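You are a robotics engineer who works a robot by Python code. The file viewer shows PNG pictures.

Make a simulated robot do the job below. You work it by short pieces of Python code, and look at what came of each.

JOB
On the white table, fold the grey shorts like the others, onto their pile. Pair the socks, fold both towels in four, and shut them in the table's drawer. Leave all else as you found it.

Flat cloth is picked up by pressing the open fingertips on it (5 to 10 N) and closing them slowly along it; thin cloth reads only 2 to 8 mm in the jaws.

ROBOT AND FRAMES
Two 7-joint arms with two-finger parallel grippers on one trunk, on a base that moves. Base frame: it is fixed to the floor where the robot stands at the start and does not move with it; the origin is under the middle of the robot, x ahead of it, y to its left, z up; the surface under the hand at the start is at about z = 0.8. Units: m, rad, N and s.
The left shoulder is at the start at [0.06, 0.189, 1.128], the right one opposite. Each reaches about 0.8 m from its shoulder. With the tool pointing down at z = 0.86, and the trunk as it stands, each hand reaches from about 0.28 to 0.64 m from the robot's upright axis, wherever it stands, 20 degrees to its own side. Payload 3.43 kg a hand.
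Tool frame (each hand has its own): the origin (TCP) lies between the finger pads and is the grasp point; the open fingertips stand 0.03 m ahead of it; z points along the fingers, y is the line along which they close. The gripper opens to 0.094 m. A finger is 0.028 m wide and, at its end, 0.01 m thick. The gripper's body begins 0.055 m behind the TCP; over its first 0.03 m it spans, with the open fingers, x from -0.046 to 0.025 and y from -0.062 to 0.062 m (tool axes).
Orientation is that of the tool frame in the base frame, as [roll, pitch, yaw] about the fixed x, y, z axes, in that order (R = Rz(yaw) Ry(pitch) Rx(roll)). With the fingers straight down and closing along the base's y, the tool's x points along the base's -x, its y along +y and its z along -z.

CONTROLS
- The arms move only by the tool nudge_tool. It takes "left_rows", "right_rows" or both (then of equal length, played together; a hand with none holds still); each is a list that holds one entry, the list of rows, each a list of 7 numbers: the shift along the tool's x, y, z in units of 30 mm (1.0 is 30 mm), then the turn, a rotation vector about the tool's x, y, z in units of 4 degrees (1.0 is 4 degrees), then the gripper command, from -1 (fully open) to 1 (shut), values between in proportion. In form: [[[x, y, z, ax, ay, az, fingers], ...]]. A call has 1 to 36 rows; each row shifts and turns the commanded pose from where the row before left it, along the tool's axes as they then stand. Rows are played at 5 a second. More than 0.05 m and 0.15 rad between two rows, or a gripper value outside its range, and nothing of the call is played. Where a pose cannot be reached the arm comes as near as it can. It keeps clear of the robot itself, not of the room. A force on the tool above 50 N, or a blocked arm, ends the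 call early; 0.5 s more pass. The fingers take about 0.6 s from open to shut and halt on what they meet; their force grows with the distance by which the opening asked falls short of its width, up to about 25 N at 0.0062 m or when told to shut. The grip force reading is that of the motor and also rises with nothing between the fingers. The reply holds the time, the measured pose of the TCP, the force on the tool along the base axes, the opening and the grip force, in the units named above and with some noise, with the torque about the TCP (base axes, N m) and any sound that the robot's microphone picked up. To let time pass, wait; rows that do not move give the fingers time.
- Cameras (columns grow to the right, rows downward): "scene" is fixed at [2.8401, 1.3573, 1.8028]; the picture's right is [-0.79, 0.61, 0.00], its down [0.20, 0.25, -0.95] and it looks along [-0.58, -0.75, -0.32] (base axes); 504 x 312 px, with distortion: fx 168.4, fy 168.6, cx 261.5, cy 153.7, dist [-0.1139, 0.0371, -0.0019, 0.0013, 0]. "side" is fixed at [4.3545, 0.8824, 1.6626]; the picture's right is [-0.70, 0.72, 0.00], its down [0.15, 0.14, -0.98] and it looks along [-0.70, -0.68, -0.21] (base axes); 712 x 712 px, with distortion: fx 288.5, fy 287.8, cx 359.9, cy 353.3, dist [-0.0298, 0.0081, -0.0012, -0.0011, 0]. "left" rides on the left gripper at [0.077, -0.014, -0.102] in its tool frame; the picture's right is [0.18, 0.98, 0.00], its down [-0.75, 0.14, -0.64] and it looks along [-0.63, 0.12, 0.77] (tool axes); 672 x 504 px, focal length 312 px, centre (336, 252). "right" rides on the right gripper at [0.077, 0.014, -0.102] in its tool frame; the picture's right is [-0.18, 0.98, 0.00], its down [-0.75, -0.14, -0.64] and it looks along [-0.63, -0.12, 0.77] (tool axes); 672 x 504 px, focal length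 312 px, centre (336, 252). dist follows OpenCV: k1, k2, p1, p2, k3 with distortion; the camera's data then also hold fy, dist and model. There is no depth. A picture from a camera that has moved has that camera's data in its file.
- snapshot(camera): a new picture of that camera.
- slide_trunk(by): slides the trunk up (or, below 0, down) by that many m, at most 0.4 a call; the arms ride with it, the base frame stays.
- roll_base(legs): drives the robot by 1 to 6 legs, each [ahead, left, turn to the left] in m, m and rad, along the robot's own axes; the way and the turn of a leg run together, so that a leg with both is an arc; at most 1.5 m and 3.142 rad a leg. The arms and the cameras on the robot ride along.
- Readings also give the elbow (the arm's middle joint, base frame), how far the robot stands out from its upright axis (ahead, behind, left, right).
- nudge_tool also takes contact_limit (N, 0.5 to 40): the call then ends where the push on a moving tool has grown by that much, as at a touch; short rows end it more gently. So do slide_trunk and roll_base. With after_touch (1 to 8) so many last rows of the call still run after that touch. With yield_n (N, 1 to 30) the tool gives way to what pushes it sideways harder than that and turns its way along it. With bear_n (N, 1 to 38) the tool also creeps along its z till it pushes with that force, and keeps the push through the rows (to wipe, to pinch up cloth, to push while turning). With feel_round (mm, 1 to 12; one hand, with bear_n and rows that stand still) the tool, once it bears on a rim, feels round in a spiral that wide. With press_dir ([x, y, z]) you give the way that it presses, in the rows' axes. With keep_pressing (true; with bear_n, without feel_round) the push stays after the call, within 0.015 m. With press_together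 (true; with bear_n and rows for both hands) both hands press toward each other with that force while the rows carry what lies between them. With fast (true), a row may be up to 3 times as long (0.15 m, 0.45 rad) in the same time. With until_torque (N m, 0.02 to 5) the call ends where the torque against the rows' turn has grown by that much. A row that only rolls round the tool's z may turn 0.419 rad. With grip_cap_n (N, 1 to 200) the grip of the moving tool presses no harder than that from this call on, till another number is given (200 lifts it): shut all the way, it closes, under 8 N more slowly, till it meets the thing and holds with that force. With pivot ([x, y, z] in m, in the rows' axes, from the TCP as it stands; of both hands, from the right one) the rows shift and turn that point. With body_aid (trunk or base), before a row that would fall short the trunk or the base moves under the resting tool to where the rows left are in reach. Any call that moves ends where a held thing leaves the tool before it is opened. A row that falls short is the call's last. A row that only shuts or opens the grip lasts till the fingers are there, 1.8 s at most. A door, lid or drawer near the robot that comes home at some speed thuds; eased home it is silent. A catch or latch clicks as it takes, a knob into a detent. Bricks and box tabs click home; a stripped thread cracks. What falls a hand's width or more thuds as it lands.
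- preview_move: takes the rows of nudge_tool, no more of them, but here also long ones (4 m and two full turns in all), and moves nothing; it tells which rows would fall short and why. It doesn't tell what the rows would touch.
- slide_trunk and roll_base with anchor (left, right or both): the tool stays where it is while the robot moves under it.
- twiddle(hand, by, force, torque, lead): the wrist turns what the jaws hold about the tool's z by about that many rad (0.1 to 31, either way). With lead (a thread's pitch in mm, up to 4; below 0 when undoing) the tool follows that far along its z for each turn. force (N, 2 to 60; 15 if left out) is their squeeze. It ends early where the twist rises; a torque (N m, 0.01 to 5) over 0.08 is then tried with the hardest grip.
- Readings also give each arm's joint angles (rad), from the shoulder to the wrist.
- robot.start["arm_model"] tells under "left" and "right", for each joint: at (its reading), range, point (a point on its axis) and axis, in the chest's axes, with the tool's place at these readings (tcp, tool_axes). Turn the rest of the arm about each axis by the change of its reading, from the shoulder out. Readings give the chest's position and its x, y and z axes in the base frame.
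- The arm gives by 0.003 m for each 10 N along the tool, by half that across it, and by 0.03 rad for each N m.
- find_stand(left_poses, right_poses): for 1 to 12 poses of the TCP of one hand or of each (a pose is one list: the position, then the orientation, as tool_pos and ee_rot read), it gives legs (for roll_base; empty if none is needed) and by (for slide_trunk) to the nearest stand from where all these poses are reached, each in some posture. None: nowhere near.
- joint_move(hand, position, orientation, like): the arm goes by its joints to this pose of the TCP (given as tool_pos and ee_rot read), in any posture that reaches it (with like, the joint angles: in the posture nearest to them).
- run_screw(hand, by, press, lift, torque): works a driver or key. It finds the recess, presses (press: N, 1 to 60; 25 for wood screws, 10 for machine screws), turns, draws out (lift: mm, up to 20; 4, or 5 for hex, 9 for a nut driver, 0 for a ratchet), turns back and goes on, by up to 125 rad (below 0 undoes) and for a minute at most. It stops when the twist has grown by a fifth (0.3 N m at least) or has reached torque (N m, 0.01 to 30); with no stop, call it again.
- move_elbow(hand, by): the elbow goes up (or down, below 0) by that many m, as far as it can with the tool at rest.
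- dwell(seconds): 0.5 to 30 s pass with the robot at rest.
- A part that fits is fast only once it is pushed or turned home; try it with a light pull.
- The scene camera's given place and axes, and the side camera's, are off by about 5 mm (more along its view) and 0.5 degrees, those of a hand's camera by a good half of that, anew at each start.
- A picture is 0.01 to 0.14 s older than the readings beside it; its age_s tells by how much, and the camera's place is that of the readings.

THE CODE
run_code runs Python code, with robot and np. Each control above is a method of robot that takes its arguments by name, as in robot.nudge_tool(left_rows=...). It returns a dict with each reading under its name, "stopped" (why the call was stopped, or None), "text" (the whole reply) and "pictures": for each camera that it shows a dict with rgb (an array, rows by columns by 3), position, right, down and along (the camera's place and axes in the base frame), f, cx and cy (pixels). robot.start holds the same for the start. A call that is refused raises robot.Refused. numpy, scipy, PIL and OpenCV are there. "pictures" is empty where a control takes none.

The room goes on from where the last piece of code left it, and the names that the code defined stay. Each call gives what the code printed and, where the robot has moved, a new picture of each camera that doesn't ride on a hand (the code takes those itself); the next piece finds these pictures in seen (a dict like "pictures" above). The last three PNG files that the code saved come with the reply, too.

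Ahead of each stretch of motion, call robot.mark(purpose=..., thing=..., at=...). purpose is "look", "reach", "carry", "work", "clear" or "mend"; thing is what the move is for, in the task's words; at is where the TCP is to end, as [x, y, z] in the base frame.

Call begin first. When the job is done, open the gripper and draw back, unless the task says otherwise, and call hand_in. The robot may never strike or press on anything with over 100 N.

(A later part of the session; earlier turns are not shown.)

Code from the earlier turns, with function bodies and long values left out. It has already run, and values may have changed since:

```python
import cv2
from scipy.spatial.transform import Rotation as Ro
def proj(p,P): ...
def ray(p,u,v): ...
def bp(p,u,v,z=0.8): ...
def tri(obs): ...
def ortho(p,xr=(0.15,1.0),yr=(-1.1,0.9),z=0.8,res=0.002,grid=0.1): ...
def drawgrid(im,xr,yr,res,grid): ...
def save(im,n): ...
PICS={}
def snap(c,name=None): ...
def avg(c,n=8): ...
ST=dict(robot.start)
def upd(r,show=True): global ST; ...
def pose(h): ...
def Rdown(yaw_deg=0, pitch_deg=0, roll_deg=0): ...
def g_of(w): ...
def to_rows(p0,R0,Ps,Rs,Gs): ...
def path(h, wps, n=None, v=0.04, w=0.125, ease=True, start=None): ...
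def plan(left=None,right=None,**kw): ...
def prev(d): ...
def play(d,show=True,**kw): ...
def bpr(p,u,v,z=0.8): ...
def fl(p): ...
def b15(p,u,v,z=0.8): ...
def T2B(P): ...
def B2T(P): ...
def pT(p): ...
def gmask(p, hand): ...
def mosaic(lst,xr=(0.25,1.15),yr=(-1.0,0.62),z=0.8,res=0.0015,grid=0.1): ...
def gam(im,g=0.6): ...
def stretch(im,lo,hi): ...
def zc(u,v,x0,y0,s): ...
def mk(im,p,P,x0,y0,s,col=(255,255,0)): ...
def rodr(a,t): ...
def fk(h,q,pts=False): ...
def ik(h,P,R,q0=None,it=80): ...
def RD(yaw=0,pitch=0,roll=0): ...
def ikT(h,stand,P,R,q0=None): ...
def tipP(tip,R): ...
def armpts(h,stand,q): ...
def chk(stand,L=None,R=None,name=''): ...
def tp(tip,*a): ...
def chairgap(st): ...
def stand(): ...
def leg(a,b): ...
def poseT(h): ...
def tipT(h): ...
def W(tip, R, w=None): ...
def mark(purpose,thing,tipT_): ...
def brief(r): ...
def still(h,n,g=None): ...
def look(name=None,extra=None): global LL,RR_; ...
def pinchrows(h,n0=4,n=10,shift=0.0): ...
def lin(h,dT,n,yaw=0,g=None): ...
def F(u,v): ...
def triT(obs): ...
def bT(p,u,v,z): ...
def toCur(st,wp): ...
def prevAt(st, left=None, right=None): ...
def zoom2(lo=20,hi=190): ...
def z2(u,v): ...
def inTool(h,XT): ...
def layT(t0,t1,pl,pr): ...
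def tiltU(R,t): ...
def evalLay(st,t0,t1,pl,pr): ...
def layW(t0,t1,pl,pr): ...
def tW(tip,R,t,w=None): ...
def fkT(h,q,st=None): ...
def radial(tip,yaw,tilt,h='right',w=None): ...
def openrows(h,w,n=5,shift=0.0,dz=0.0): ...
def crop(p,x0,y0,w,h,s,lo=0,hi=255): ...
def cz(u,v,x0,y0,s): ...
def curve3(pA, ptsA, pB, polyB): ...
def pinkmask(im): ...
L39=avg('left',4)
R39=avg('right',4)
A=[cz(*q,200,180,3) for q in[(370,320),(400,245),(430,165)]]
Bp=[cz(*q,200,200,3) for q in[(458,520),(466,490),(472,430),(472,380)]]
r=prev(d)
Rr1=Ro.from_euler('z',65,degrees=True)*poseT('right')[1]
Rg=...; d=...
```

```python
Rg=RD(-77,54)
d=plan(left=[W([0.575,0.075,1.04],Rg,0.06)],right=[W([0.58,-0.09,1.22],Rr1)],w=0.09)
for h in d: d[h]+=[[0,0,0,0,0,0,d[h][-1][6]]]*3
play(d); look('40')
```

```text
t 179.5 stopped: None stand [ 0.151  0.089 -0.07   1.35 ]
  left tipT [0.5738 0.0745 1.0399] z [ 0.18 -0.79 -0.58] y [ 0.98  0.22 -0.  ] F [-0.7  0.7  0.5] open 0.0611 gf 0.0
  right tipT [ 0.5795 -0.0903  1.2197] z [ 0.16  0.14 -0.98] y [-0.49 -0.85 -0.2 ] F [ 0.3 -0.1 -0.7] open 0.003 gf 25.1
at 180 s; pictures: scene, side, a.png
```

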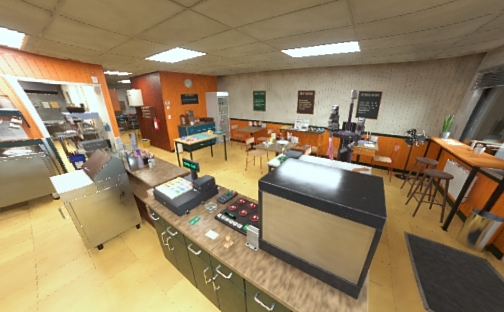

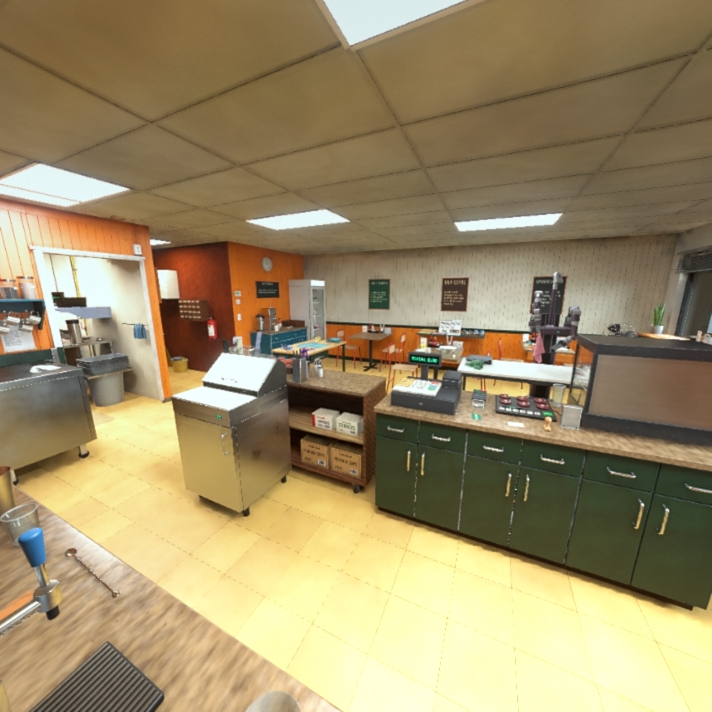

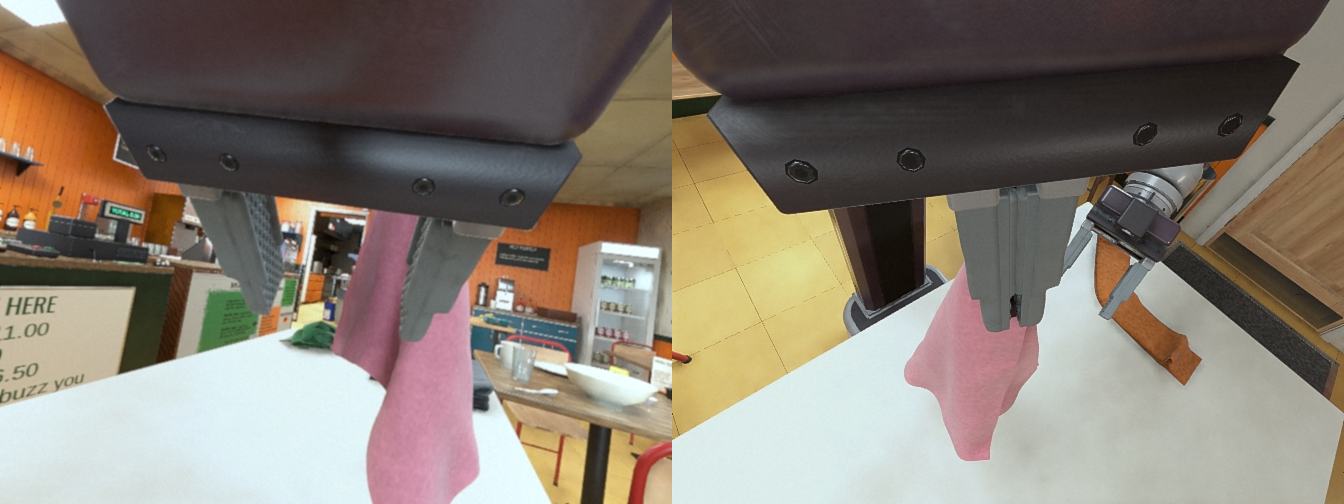

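```python
L40=avg('left',3); R40=avg('right',3)
save(np.hstack([crop(L40,200,180,280,300,3,30,240),crop(R40,180,180,280,300,3,30,240)]),'b')
for X in ([0.596,-0.021,0.991],): print(F(*proj(L40,T2B(X))),F(*proj(R40,T2B(X))))
```

```text
(np.float64(337.34898122158023), np.float64(354.7437698468847)) (np.float64(347.01132501993817), np.float64(377.23797519725406))
at 183 s; pictures: b.png
```

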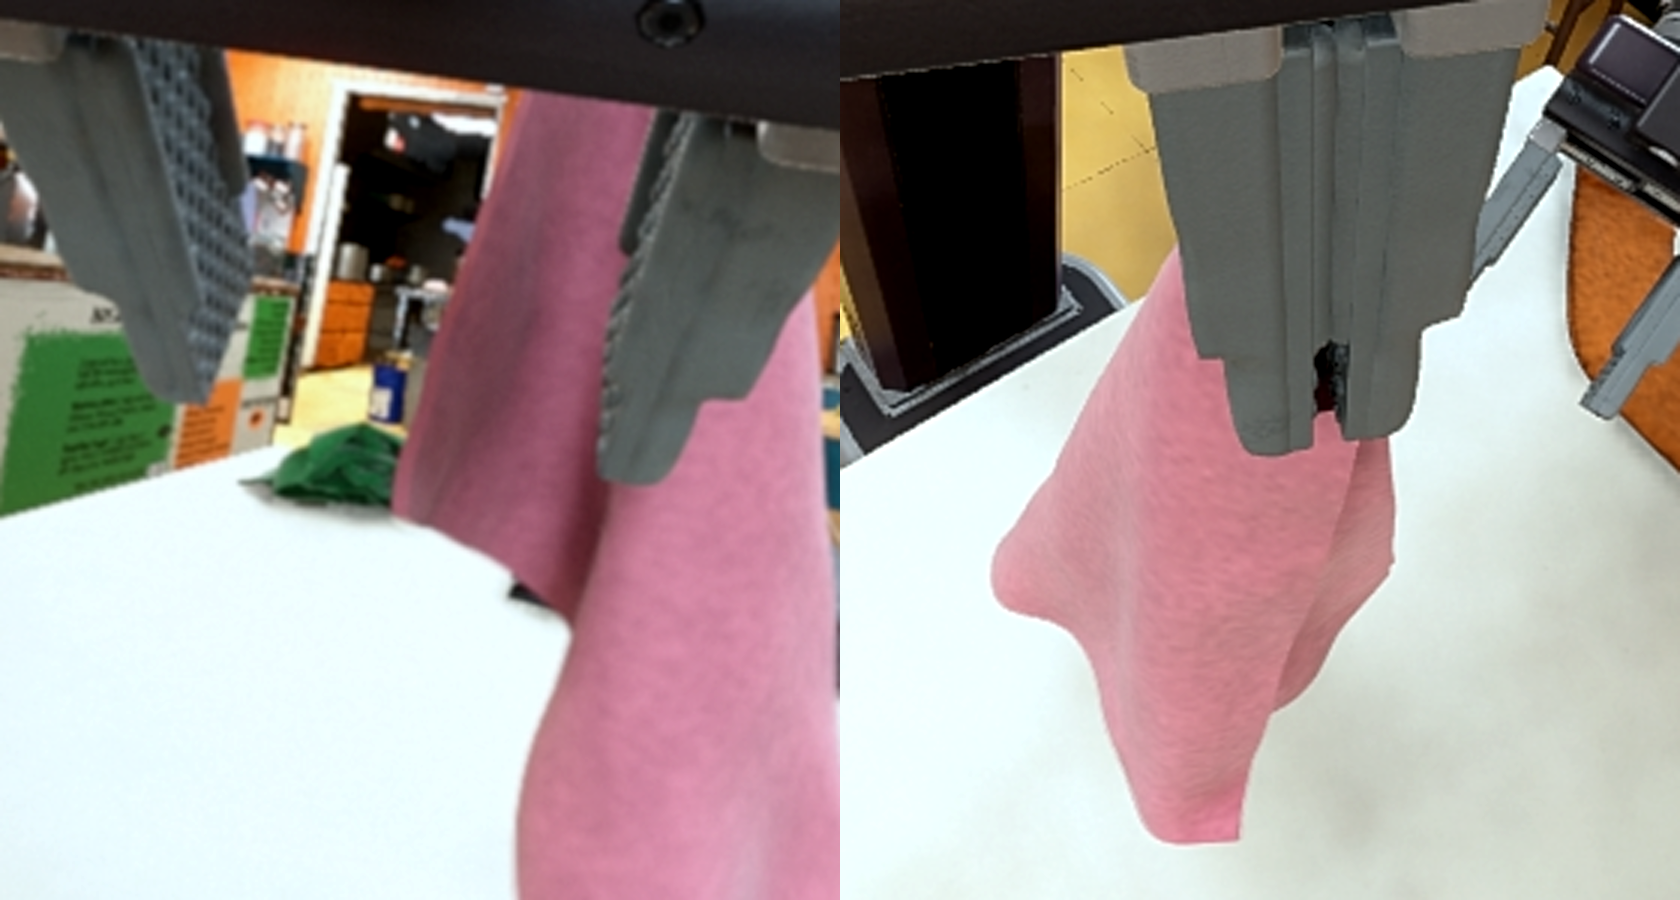

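```python
print(triT([(L40,*cz(393,515,200,180,3)),(R40,*cz(552,570,180,180,3))]))
A=[cz(*q,200,180,3) for q in[(435,530),(475,550),(515,575),(560,615)]]
Bp=[cz(q[0]-840,q[1],180,180,3) for q in[(1392,570),(1340,632),(1310,685),(1272,712)]]
for x in curve3(L40,A,R40,Bp): print('bottom edge',x)
A=[cz(*q,200,180,3) for q in[(405,440),(430,350)]]
Bp=[cz(q[0]-840,q[1],180,180,3) for q in[(1392,570),(1395,520),(1388,440),(1380,400)]]
for x in curve3(L40,A,R40,Bp): print('side edge',x)
# where does the right camera see the left fingertips, against the told pose?
p,R=poseT('left')
for sgn in (1,-1): print(sgn,np.round(F(*proj(R40,T2B(tipT('left')+R.apply([-0.012,sgn*0.0305,0])))),1), np.round(F(*proj(R40,T2B(tipT('left')+R.apply([0.012,sgn*0.0305,0])))),1))
print(cz(1582-840,405,180,180,3),cz(1600-840,418,180,180,3))
```

```text
(array([ 0.5994, -0.0028,  0.9971]), np.float64(4.0))
bottom edge (array([ 0.6024, -0.0681,  0.9787]), 7.8)
bottom edge (array([ 0.5895, -0.0707,  0.975 ]), 20.0)
bottom edge (array([ 0.5763, -0.072 ,  0.9703]), 31.8)
bottom edge (array([ 0.5531, -0.0035,  0.9839]), 41.5)
side edge (array([ 0.5958, -0.0022,  1.0155]), 0.1)
side edge (array([ 0.5955, -0.0108,  1.0376]), 0.2)
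1 [423.5 316.4] [421.4 315.6]
-1 [380.1 284.9] [380.6 286. ]
(427.0, 314.66666666666663) (433.0, 319.0)
at 183 s; pictures: none, as the robot has not moved
```

```python
for q,z in [((1392,570),0.997),((1366,600),0.993),((1340,632),0.989),((1310,685),0.983),((1272,712),0.975)]: 
    X=bT(R40,*cz(q[0]-840,q[1],180,180,3),z); print(X,np.round((np.array(F(*proj(L40,T2B(X))))-[200,180])*3))
Rg=RD(-80,54)
d=plan(left=[W([0.598,-0.022,1.006],Rg,0.05)],v=0.02)
r=prev(d)
```

```text
[ 0.6023 -0.0018  0.997 ] [367. 509.]
[ 0.6039 -0.0161  0.993 ] [379. 513.]
[ 0.6059 -0.0305  0.989 ] [388. 516.]
[ 0.6122 -0.0496  0.983 ] [387. 519.]
[ 0.61   -0.0642  0.975 ] [405. 538.]
7 rows; every row is in reach
at 185 s; pictures: scene, side
```

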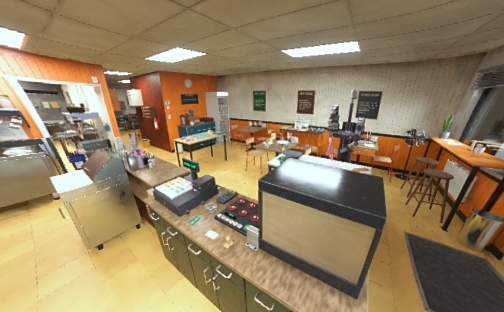

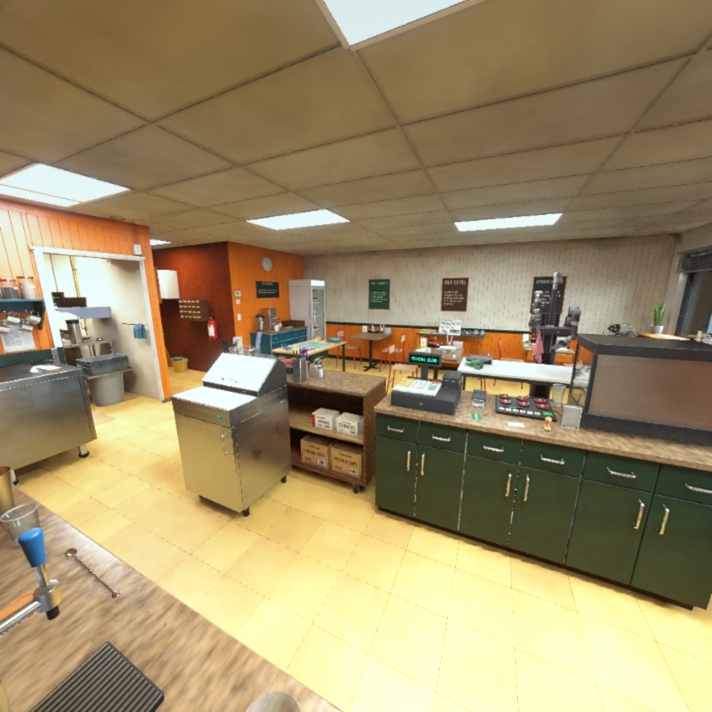

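```python
d=plan(left=[W([0.601,-0.026,1.002],Rg,0.046)],v=0.02)
play(d); look('41')
save(np.hstack([crop(LL,220,180,240,240,3,30,240),crop(RR_,220,240,240,240,3,30,240)]),'b')
```

```text
t 186.8 stopped: None stand [ 0.15   0.088 -0.07   1.352]
  left tipT [ 0.6011 -0.0257  1.0011] z [ 0.14 -0.8  -0.59] y [0.98 0.18 0.  ] F [-0.5  0.4  1.2] open 0.047 gf 0.0
  right tipT [ 0.5795 -0.0906  1.2197] z [ 0.16  0.14 -0.98] y [-0.49 -0.85 -0.2 ] F [ 0.3 -0.2 -0.7] open 0.003 gf 24.9
at 187 s; pictures: scene, side, a.png, b.png
```

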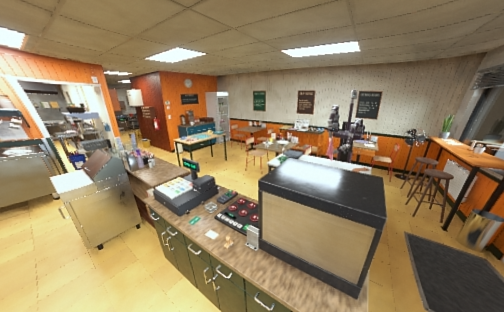

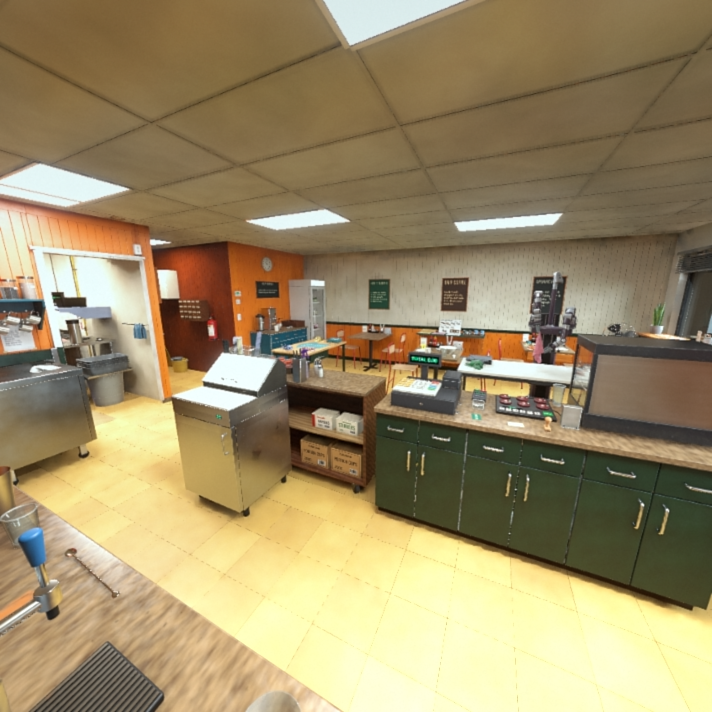

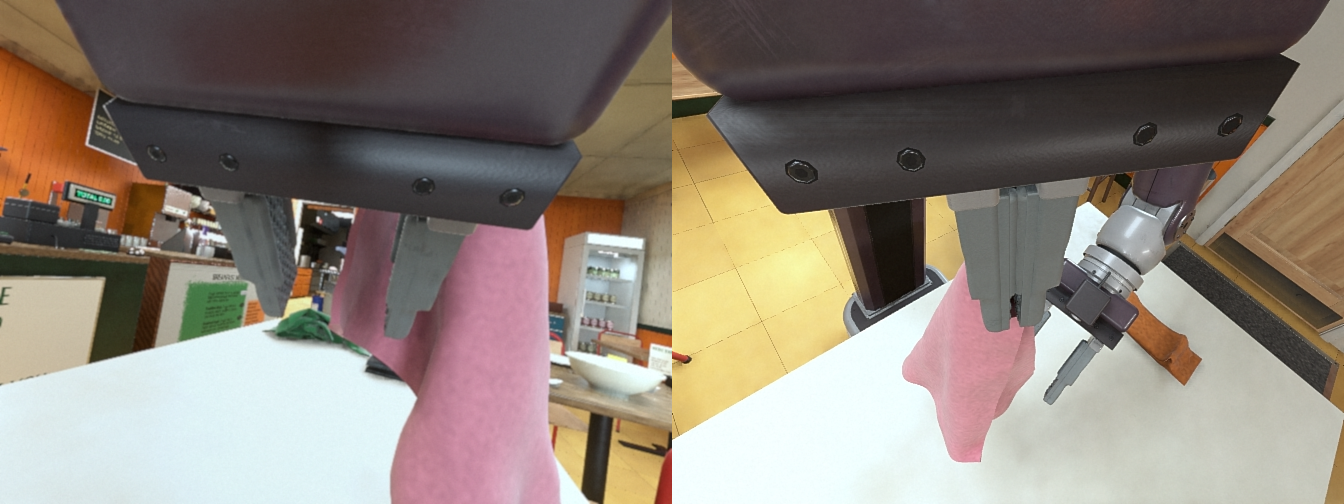

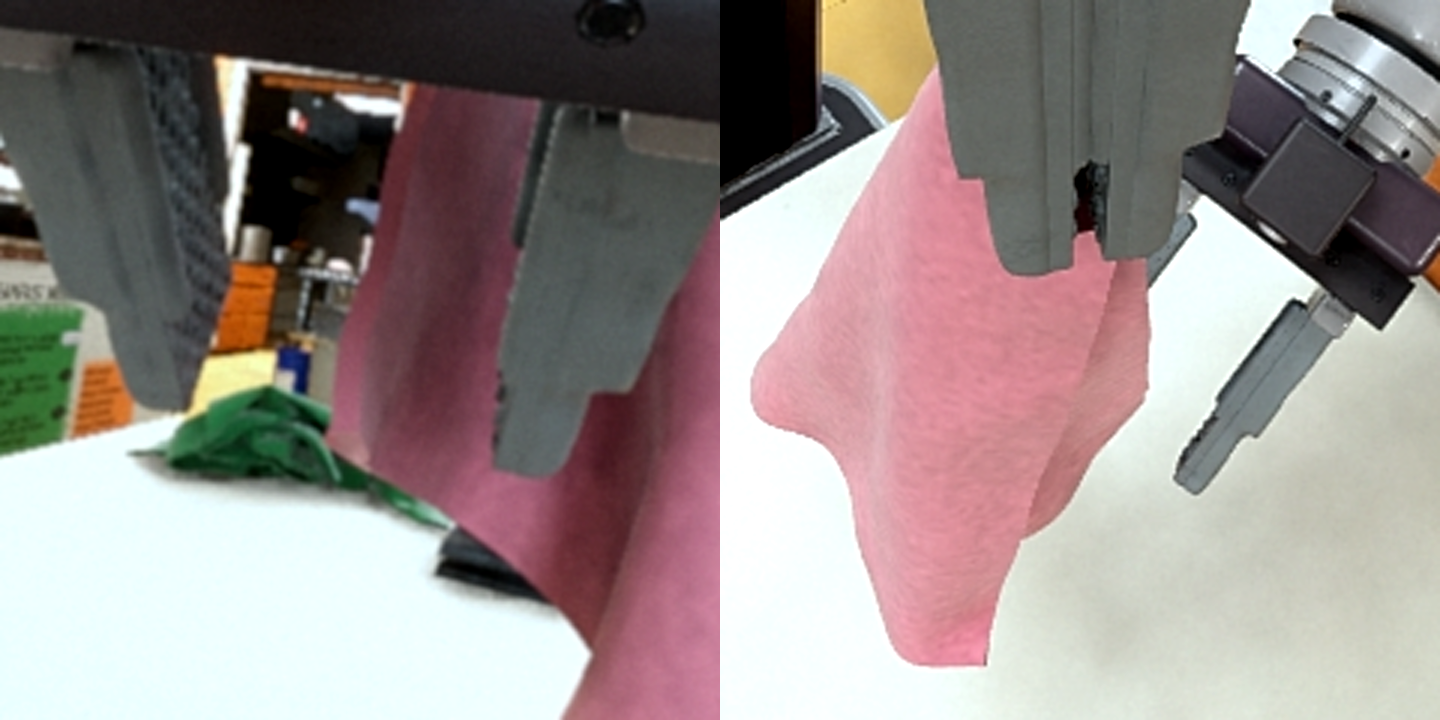

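```python
play({'left':[[0,0,0,0,0,0,float(g)] for g in (0.4,0.8,1,1,1)]})
mark('work','pink towel',[0.44,0.02,1.1])
if ST['left_opening']>0.001:
    Ls=[];Rs=[]
    for a,c,Rl,Rr in [(40,(0.56,-0.03,1.125),RD(-83,40),tiltU(RD(130,0),10)),(65,(0.51,0.0,1.125),RD(-87,20),tiltU(RD(110,0),10)),(90,(0.46,0.02,1.11),tiltU(RD(-90,0),8),tiltU(RD(90,0),8))]:
        e=0.114*np.array([0,np.sin(np.radians(a)),-np.cos(np.radians(a))])
        Ls.append(W(np.array(c)+e,Rl));Rs.append(W(np.array(c)-e,Rr))
    d=plan(left=Ls,right=Rs,v=0.03,w=0.11)
    r=prev(d)
    if 'every row' in r['text']:
        play(d); look('42')
        s=avg('side',6); save(cv2.resize(s['rgb'][290:410,470:600],None,fx=6,fy=6,interpolation=cv2.INTER_CUBIC),'b')
```

```text
t 189.4 stopped: None stand [ 0.15   0.088 -0.07   1.352]
  left tipT [ 0.601  -0.0252  1.0014] z [ 0.14 -0.8  -0.59] y [0.98 0.18 0.  ] F [-0.6  0.4  0.9] open 0.0027 gf 24.1
  right tipT [ 0.5795 -0.0907  1.2196] z [ 0.16  0.14 -0.98] y [-0.49 -0.85 -0.2 ] F [ 0.5 -0.1 -0.7] open 0.003 gf 24.7
11 rows; every row is in reach
t 193.5 stopped: None stand [ 0.149  0.088 -0.07   1.354]
  left tipT [0.4593 0.1337 1.1103] z [ 0.14  0.   -0.99] y [0.99 0.   0.14] F [-0.5 -0.2 -0.2] open 0.0027 gf 25.0
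  right tipT [ 0.4601 -0.0941  1.1105] z [ 0.14  0.   -0.99] y [-0.99  0.   -0.14] F [ 0.3 -0.2 -0.4] open 0.0029 gf 25.1
at 195 s; pictures: scene, side, a.png, b.png
```

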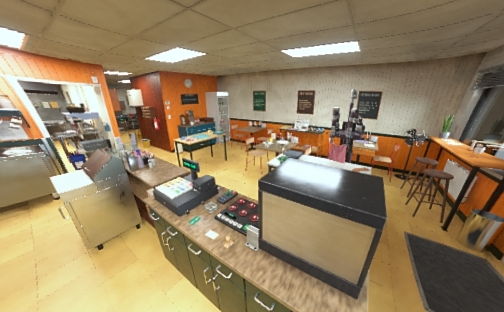

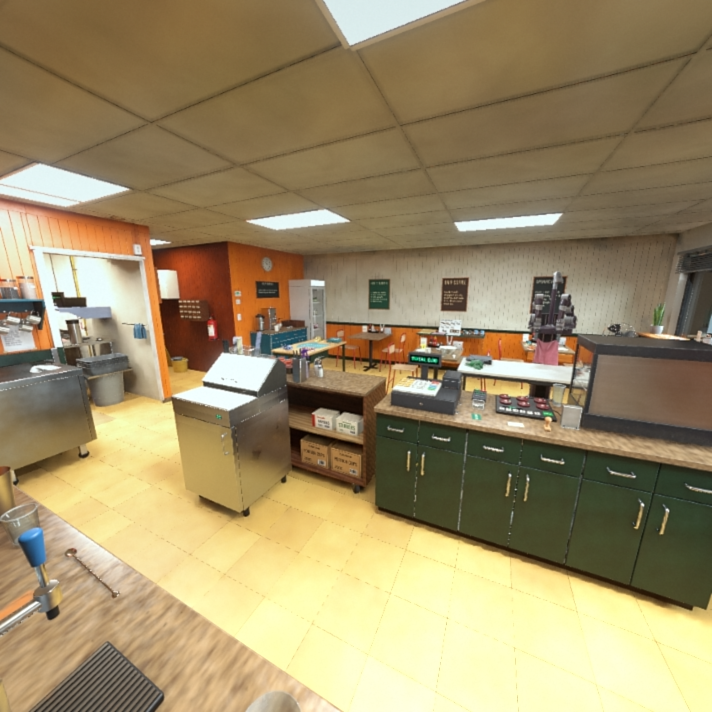

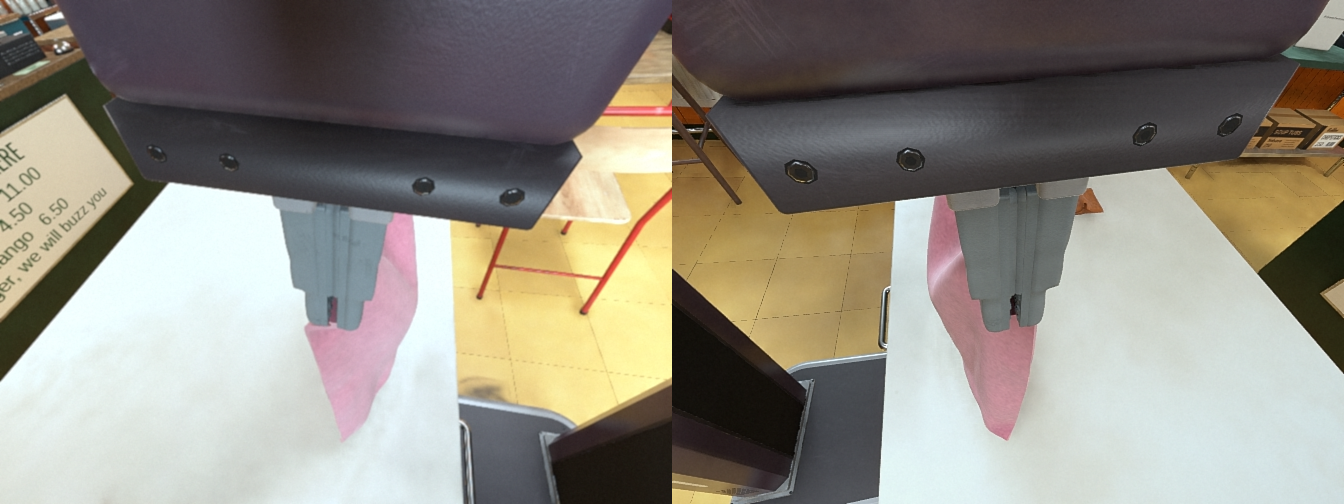

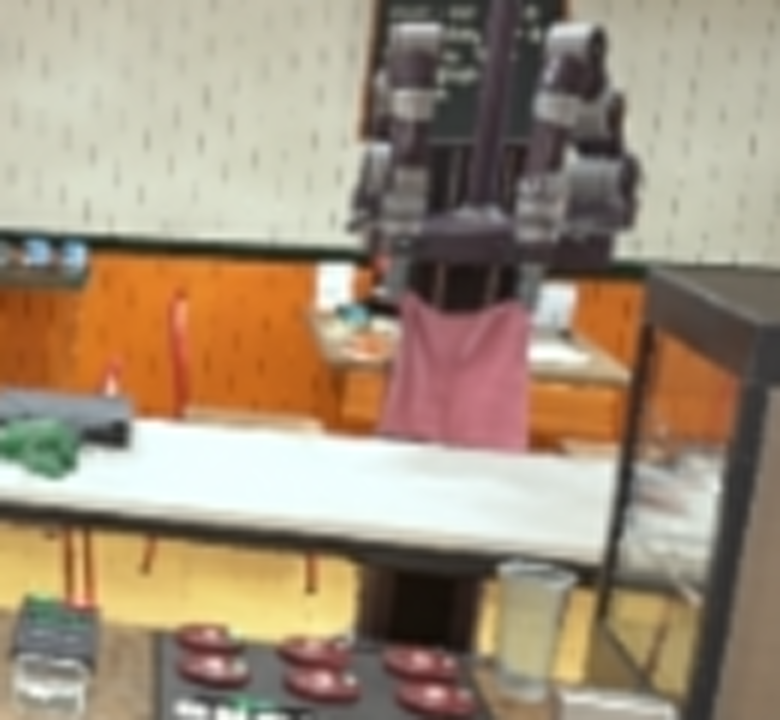

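```python
def two(pts,vc,half,pl=0,pr=0):
    return [W([u,vc+half,z],tiltU(RD(-90,pl),t)) for u,z,t in pts],[W([u,vc-half,z],tiltU(RD(90,pr),t)) for u,z,t in pts]
lay=[(0.425,1.085,5),(0.47,1.03,0),(0.56,0.95,0),(0.63,0.895,0),(0.685,0.865,5)]
back=[(0.64,0.905,15),(0.57,0.92,25),(0.50,0.88,38),(0.465,0.825,45)]
Lw,Rw=two(lay+back,0.02,0.121)
prev(plan(left=Lw,right=Rw,v=0.035))
Lw,Rw=two(lay,0.02,0.121)
d=plan(left=Lw,right=Rw,v=0.025)
r=prev(d)
if 'every row' in r['text']:
    play(d); look('43')
    save(np.hstack([ortho(pT(LL),(0.35,0.8),(-0.2,0.25),0.803,0.0008,0.05),ortho(pT(RR_),(0.35,0.8),(-0.2,0.25),0.803,0.0008,0.05)]),'b')
```

```text
21 rows; left hand would fall short: row 20, 21 (row 20: the arm would meet the robot's body; short by 0.023 m and 0.035 rad; the last pose is in reach with the trunk moved by -0.35 m; with body_aid the robot looks for a place from which the rows are in reach)
17 rows; every row is in reach
t 200.3 stopped: None stand [ 0.152  0.088 -0.07   1.36 ]
  left tipT [0.6846 0.1405 0.8646] z [ 0.08 -0.   -1.  ] y [ 1.   -0.    0.08] F [ 0.3 -0.2  0.1] open 0.0027 gf 24.8
  right tipT [ 0.6836 -0.1004  0.8646] z [ 0.08 -0.   -1.  ] y [-1.   -0.   -0.08] F [ 0.5 -0.1 -0.2] open 0.0029 gf 24.4
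at 200 s; pictures: scene, side, a.png, b.png
```

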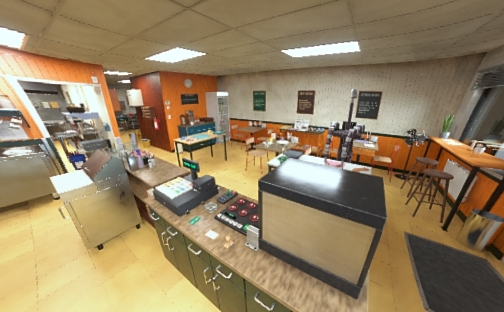

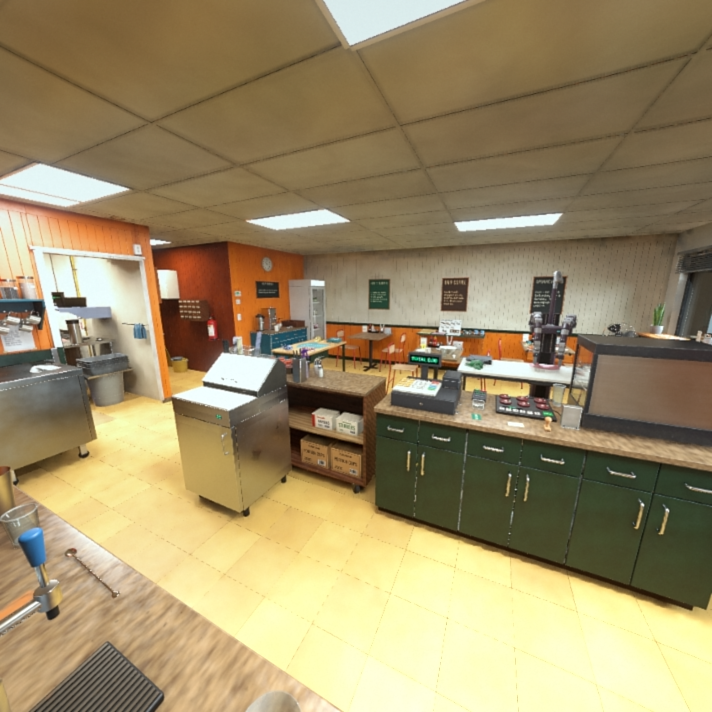

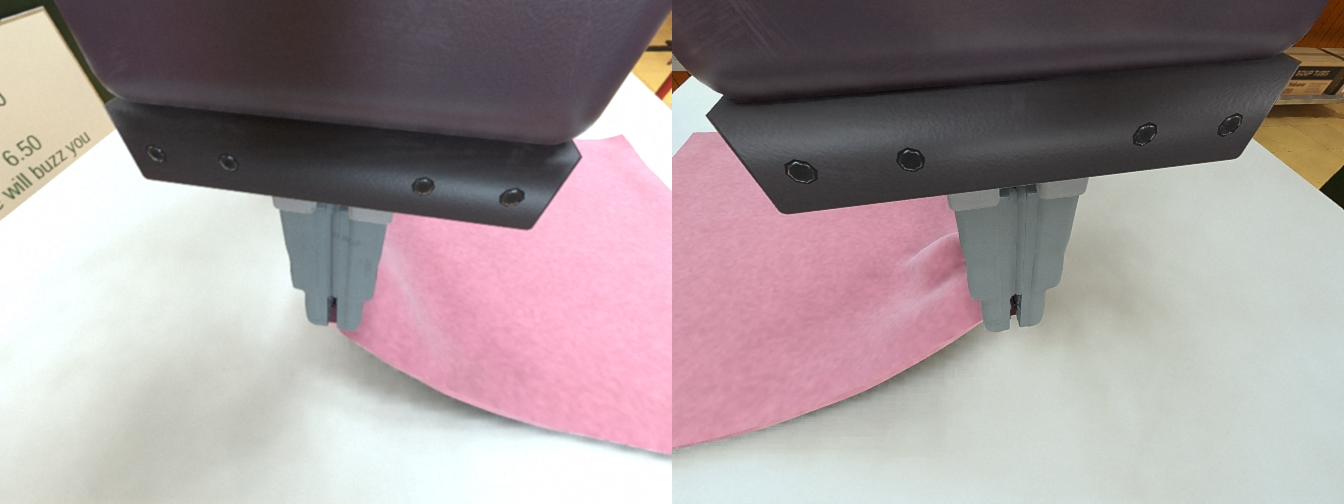

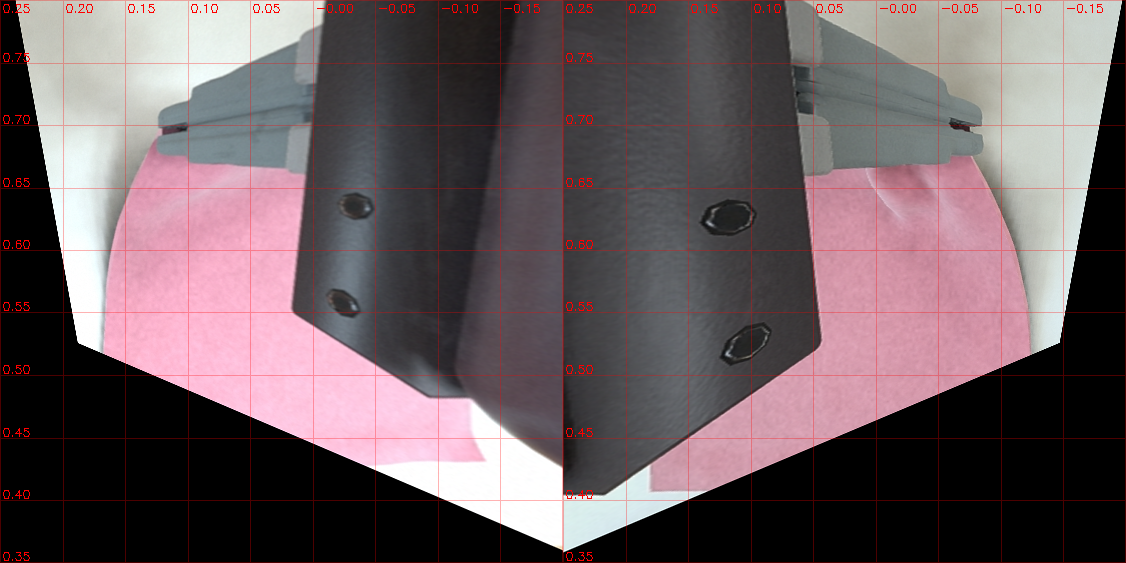

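```python
lay=[(0.745,0.855,12)]
back=[(0.715,0.89,18),(0.635,0.92,28),(0.555,0.885,38),(0.507,0.822,45)]
Lw,Rw=two(lay+back,0.02,0.122)
r=prev(plan(left=Lw,right=Rw,v=0.03))
if 'every row' in r['text']:
    Lw,Rw=two(lay+back[:3],0.02,0.122)
    play(plan(left=Lw,right=Rw,v=0.02)); look('44')
    save(np.hstack([ortho(pT(LL),(0.35,0.8),(-0.2,0.25),0.803,0.0008,0.05),ortho(pT(RR_),(0.35,0.8),(-0.2,0.25),0.803,0.0008,0.05)]),'b')
```

```text
14 rows; left hand would fall short: row 13 (row 13: the arm would meet the robot's body; short by 0.017 m and 0.017 rad; another posture of the arm reaches the last pose; with body_aid the robot looks for a place from which the rows are in reach)
at 200 s; pictures: scene, side
```

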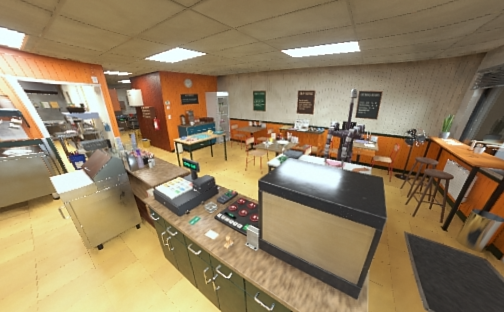

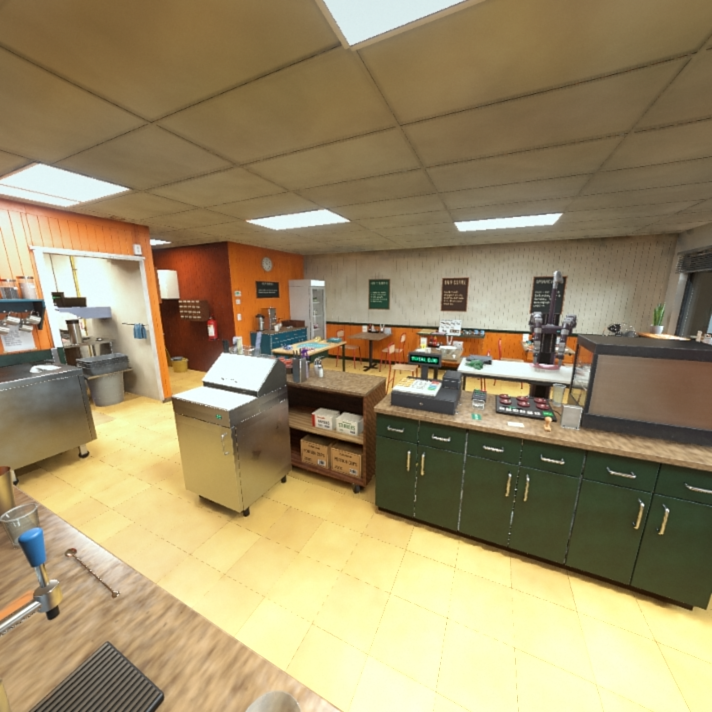

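```python
for du,tl in [(0.0,38),(0.015,42),(0.025,45)]:
    lay=[(0.745+du,0.855,16)]
    back=[(0.715+du,0.89,20),(0.635+du,0.92,27),(0.555+du,0.885,34),(0.507+du,0.822,tl),(0.485+du,0.84,tl-3)]
    Lw,Rw=two(lay+back,0.02,0.122); print(du,tl,end=' '); r=prev(plan(left=Lw,right=Rw,v=0.03))
```

```text
0.0 38 15 rows; every row is in reach
0.015 42 15 rows; left hand would fall short: row 13 (row 13: the arm would meet the robot's body; short by 0.01 m and 0.017 rad; another posture of the arm reaches the last pose; with body_aid the robot looks for a place from which the rows are in reach)
0.025 45 16 rows; left hand would fall short: row 14 (row 14: the arm would meet the robot's body; short by 0.018 m and 0.035 rad; another posture of the arm reaches the last pose; with body_aid the robot looks for a place from which the rows are in reach)
at 200 s; pictures: scene, side
```

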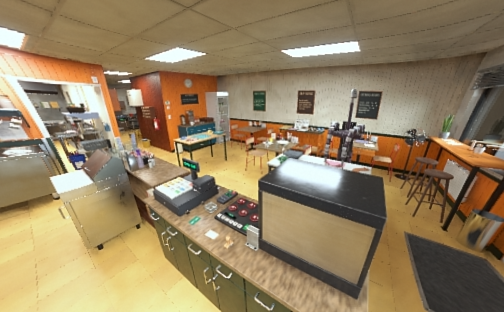

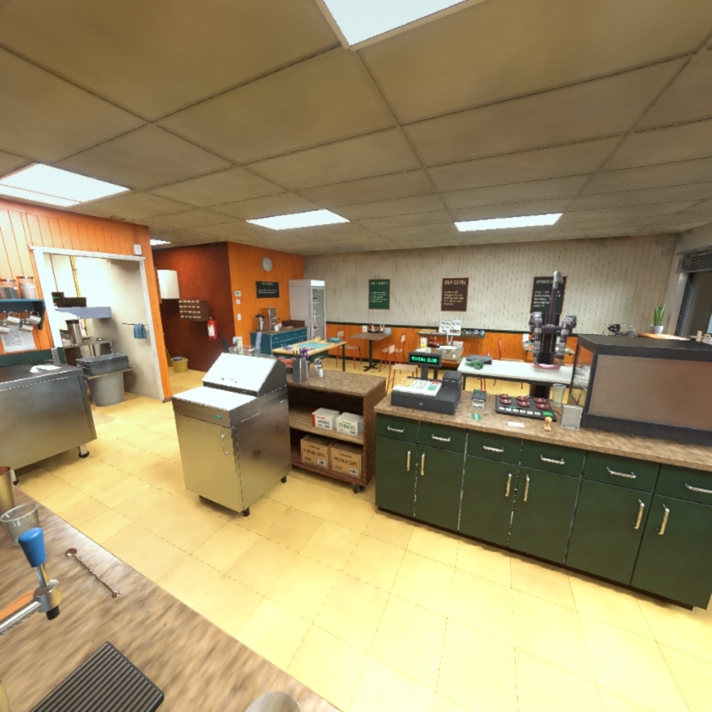

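```python
lay=[(0.745,0.855,16)]
back=[(0.715,0.89,20),(0.635,0.92,27),(0.555,0.885,34)]
Lw,Rw=two(lay+back,0.02,0.1255)
play(plan(left=Lw,right=Rw,v=0.02)); look('44')
save(np.hstack([ortho(pT(LL),(0.35,0.8),(-0.2,0.25),0.803,0.0008,0.05),ortho(pT(RR_),(0.35,0.8),(-0.2,0.25),0.803,0.0008,0.05)]),'b')
```

```text
t 204.9 stopped: None stand [ 0.151  0.088 -0.07   1.369]
  left tipT [0.5555 0.1455 0.8848] z [ 0.56 -0.   -0.83] y [ 0.83 -0.    0.56] F [-0.3 -0.2  0.1] open 0.0027 gf 25.2
  right tipT [ 0.5565 -0.1062  0.8836] z [ 0.56 -0.   -0.83] y [-0.83  0.   -0.56] F [ 0.1 -0.3 -0.4] open 0.0029 gf 24.7
at 205 s; pictures: scene, side, a.png, b.png
```

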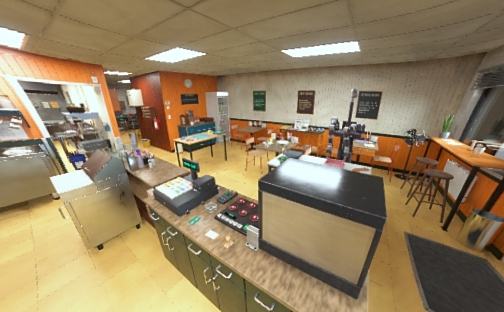

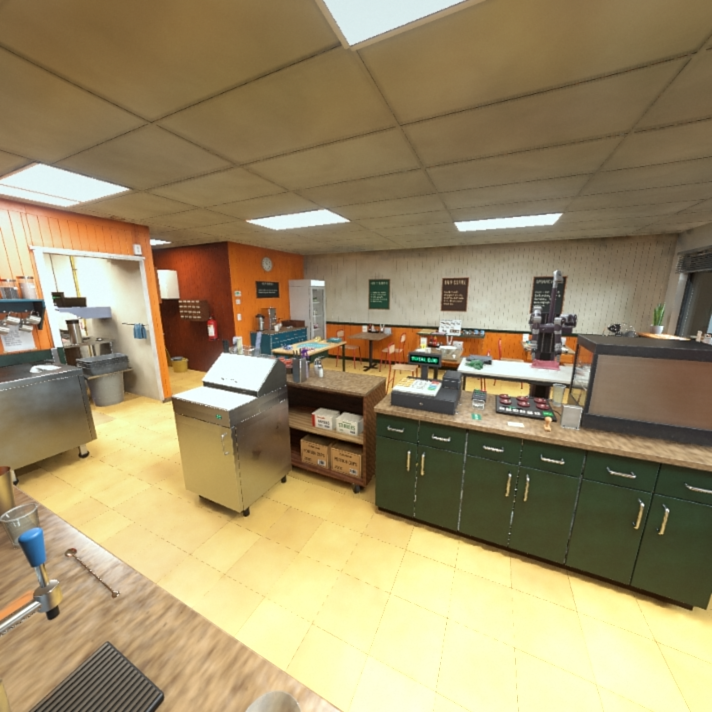

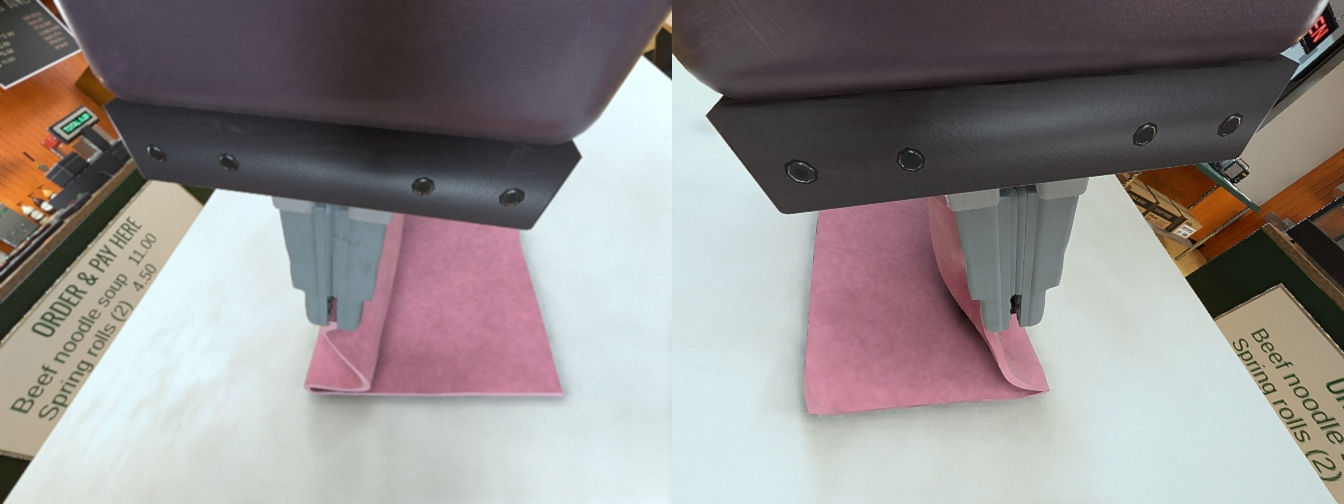

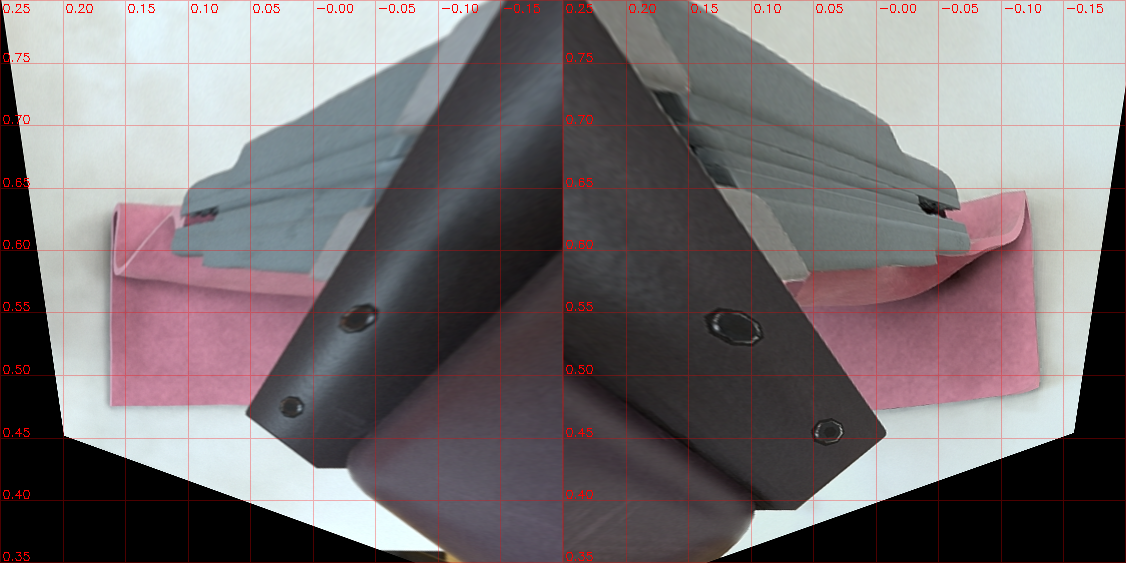

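```python
d=plan(left=[tW([0.52,0.146,0.855],RD(-90,0),36),tW([0.497,0.147,0.819],RD(-90,0),37)],right=[tW([0.524,-0.108,0.855],RD(90,0),36),tW([0.503,-0.109,0.819],RD(90,0),40)],v=0.018)
r=prev(d)
if 'every row' in r['text']:
    play(d); look('45')
```

```text
7 rows; every row is in reach
t 206.9 stopped: None stand [ 0.15   0.088 -0.065  1.369]
  left tipT [0.4972 0.1468 0.8187] z [ 0.61  0.   -0.79] y [0.79 0.   0.61] F [-0.2 -0.3  0.4] open 0.0027 gf 24.5
  right tipT [ 0.5028 -0.1091  0.819 ] z [ 0.65  0.   -0.76] y [-0.76 -0.   -0.65] F [ 0.2 -0.3 -0.4] open 0.0029 gf 25.1
at 207 s; pictures: scene, side, a.png
```

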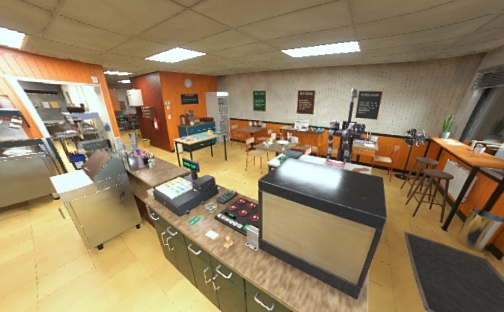

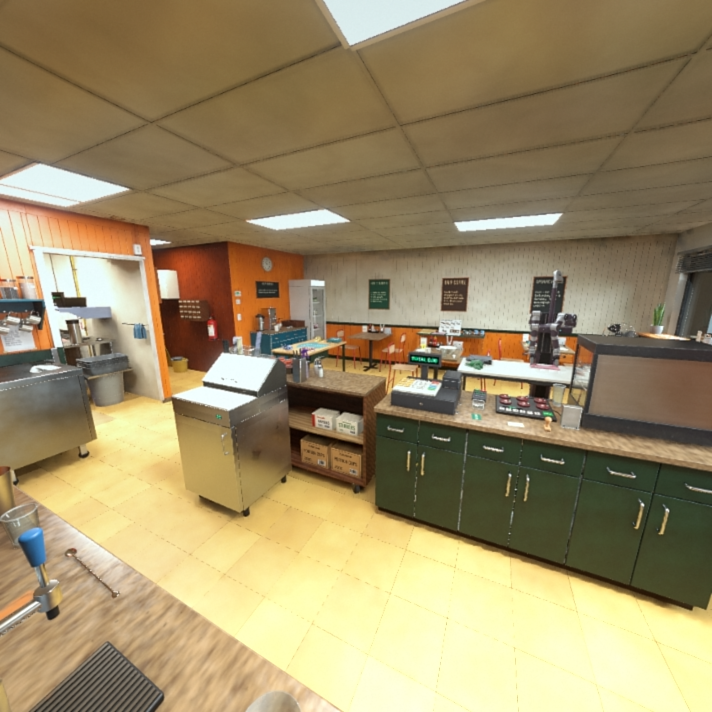

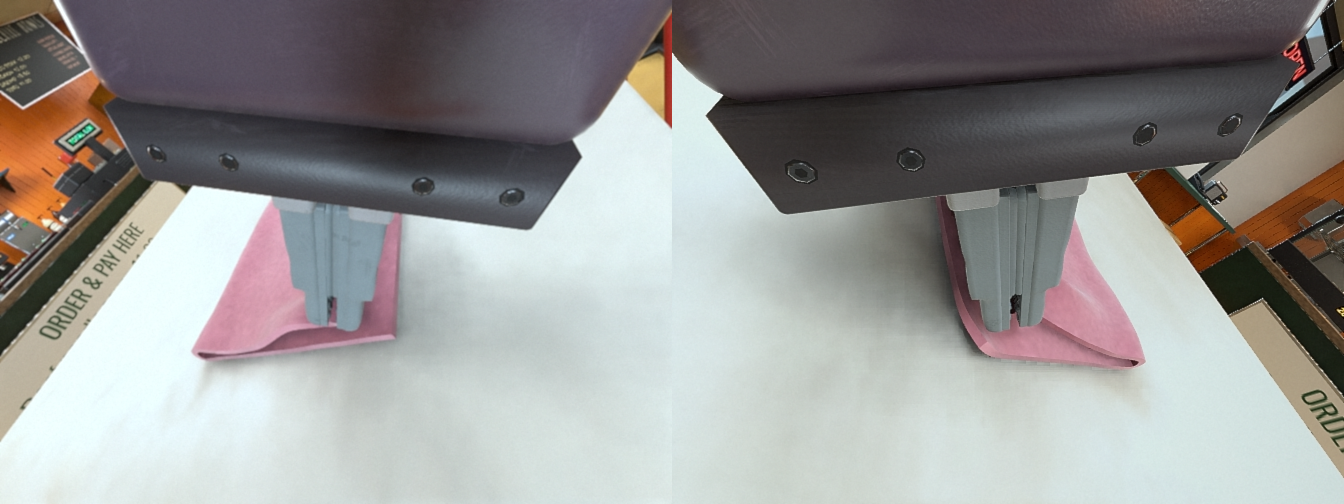

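```python
mark('clear','pink towel',[0.54,0.2,1.0])
pre={}
for h in('left','right'):
    pre[h]=lin(h,[0,0,0.005],2,g=g_of(0.022)); pre[h][0][6]=g_of(0.016); pre[h]+= [[0,0,0,0,0,0,g_of(0.022)]]
play(pre,False)
d=plan(left=[tW([0.478,0.165,0.838],RD(-90,0),33),tW([0.48,0.19,0.90],RD(-90,0),22),W([0.56,0.21,1.02],RD(-75,5),0.094)],
       right=[tW([0.482,-0.127,0.838],RD(90,0),37),tW([0.47,-0.15,0.90],RD(80,0),22),W([0.52,-0.17,1.02],RD(40,5),0.094)],v=0.035)
r=prev(d)
if 'every row' in r['text']:
    play(d); look('46')
    save(np.hstack([ortho(pT(LL),(0.35,0.8),(-0.2,0.25),0.806,0.0008,0.05),ortho(pT(RR_),(0.35,0.8),(-0.2,0.25),0.806,0.0008,0.05)]),'b')
def around(p,XT,half=0.17,out=450):
    c=np.array(F(*proj(p,T2B(XT)))); dist=np.linalg.norm(T2B(XT)-p['position']); r=int(half/dist*312*1.1)
    M=np.array([[out/(2*r),0,-(c[0]-r)*out/(2*r)],[0,out/(2*r),-(c[1]-r)*out/(2*r)]])
    return cv2.warpAffine(fl(p),M,(out,out),flags=cv2.INTER_CUBIC),M
ims=[around(PICS[k],[0.85,-0.76,0.82])[0] for k in('R2','R3','L27','R27','R26','L26')]
save(gam(np.vstack([np.hstack(ims[:3]),np.hstack(ims[3:])]),0.75),'c')
```

```text
11 rows; every row is in reach
t 211.2 stopped: None stand [ 0.15   0.088 -0.07   1.363]
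  left tipT [0.5612 0.2089 1.0192] z [ 0.02 -0.08 -1.  ] y [ 0.97  0.26 -0.  ] F [-0.2 -0.2  0.2] open 0.094 gf 0.0
  right tipT [ 0.5201 -0.1695  1.0208] z [ 0.07  0.06 -1.  ] y [-0.64  0.77 -0.  ] F [ 0.2 -0.2 -0.3] open 0.0936 gf 0.0
at 211 s; pictures: scene, side, a.png, b.png, c.png
```

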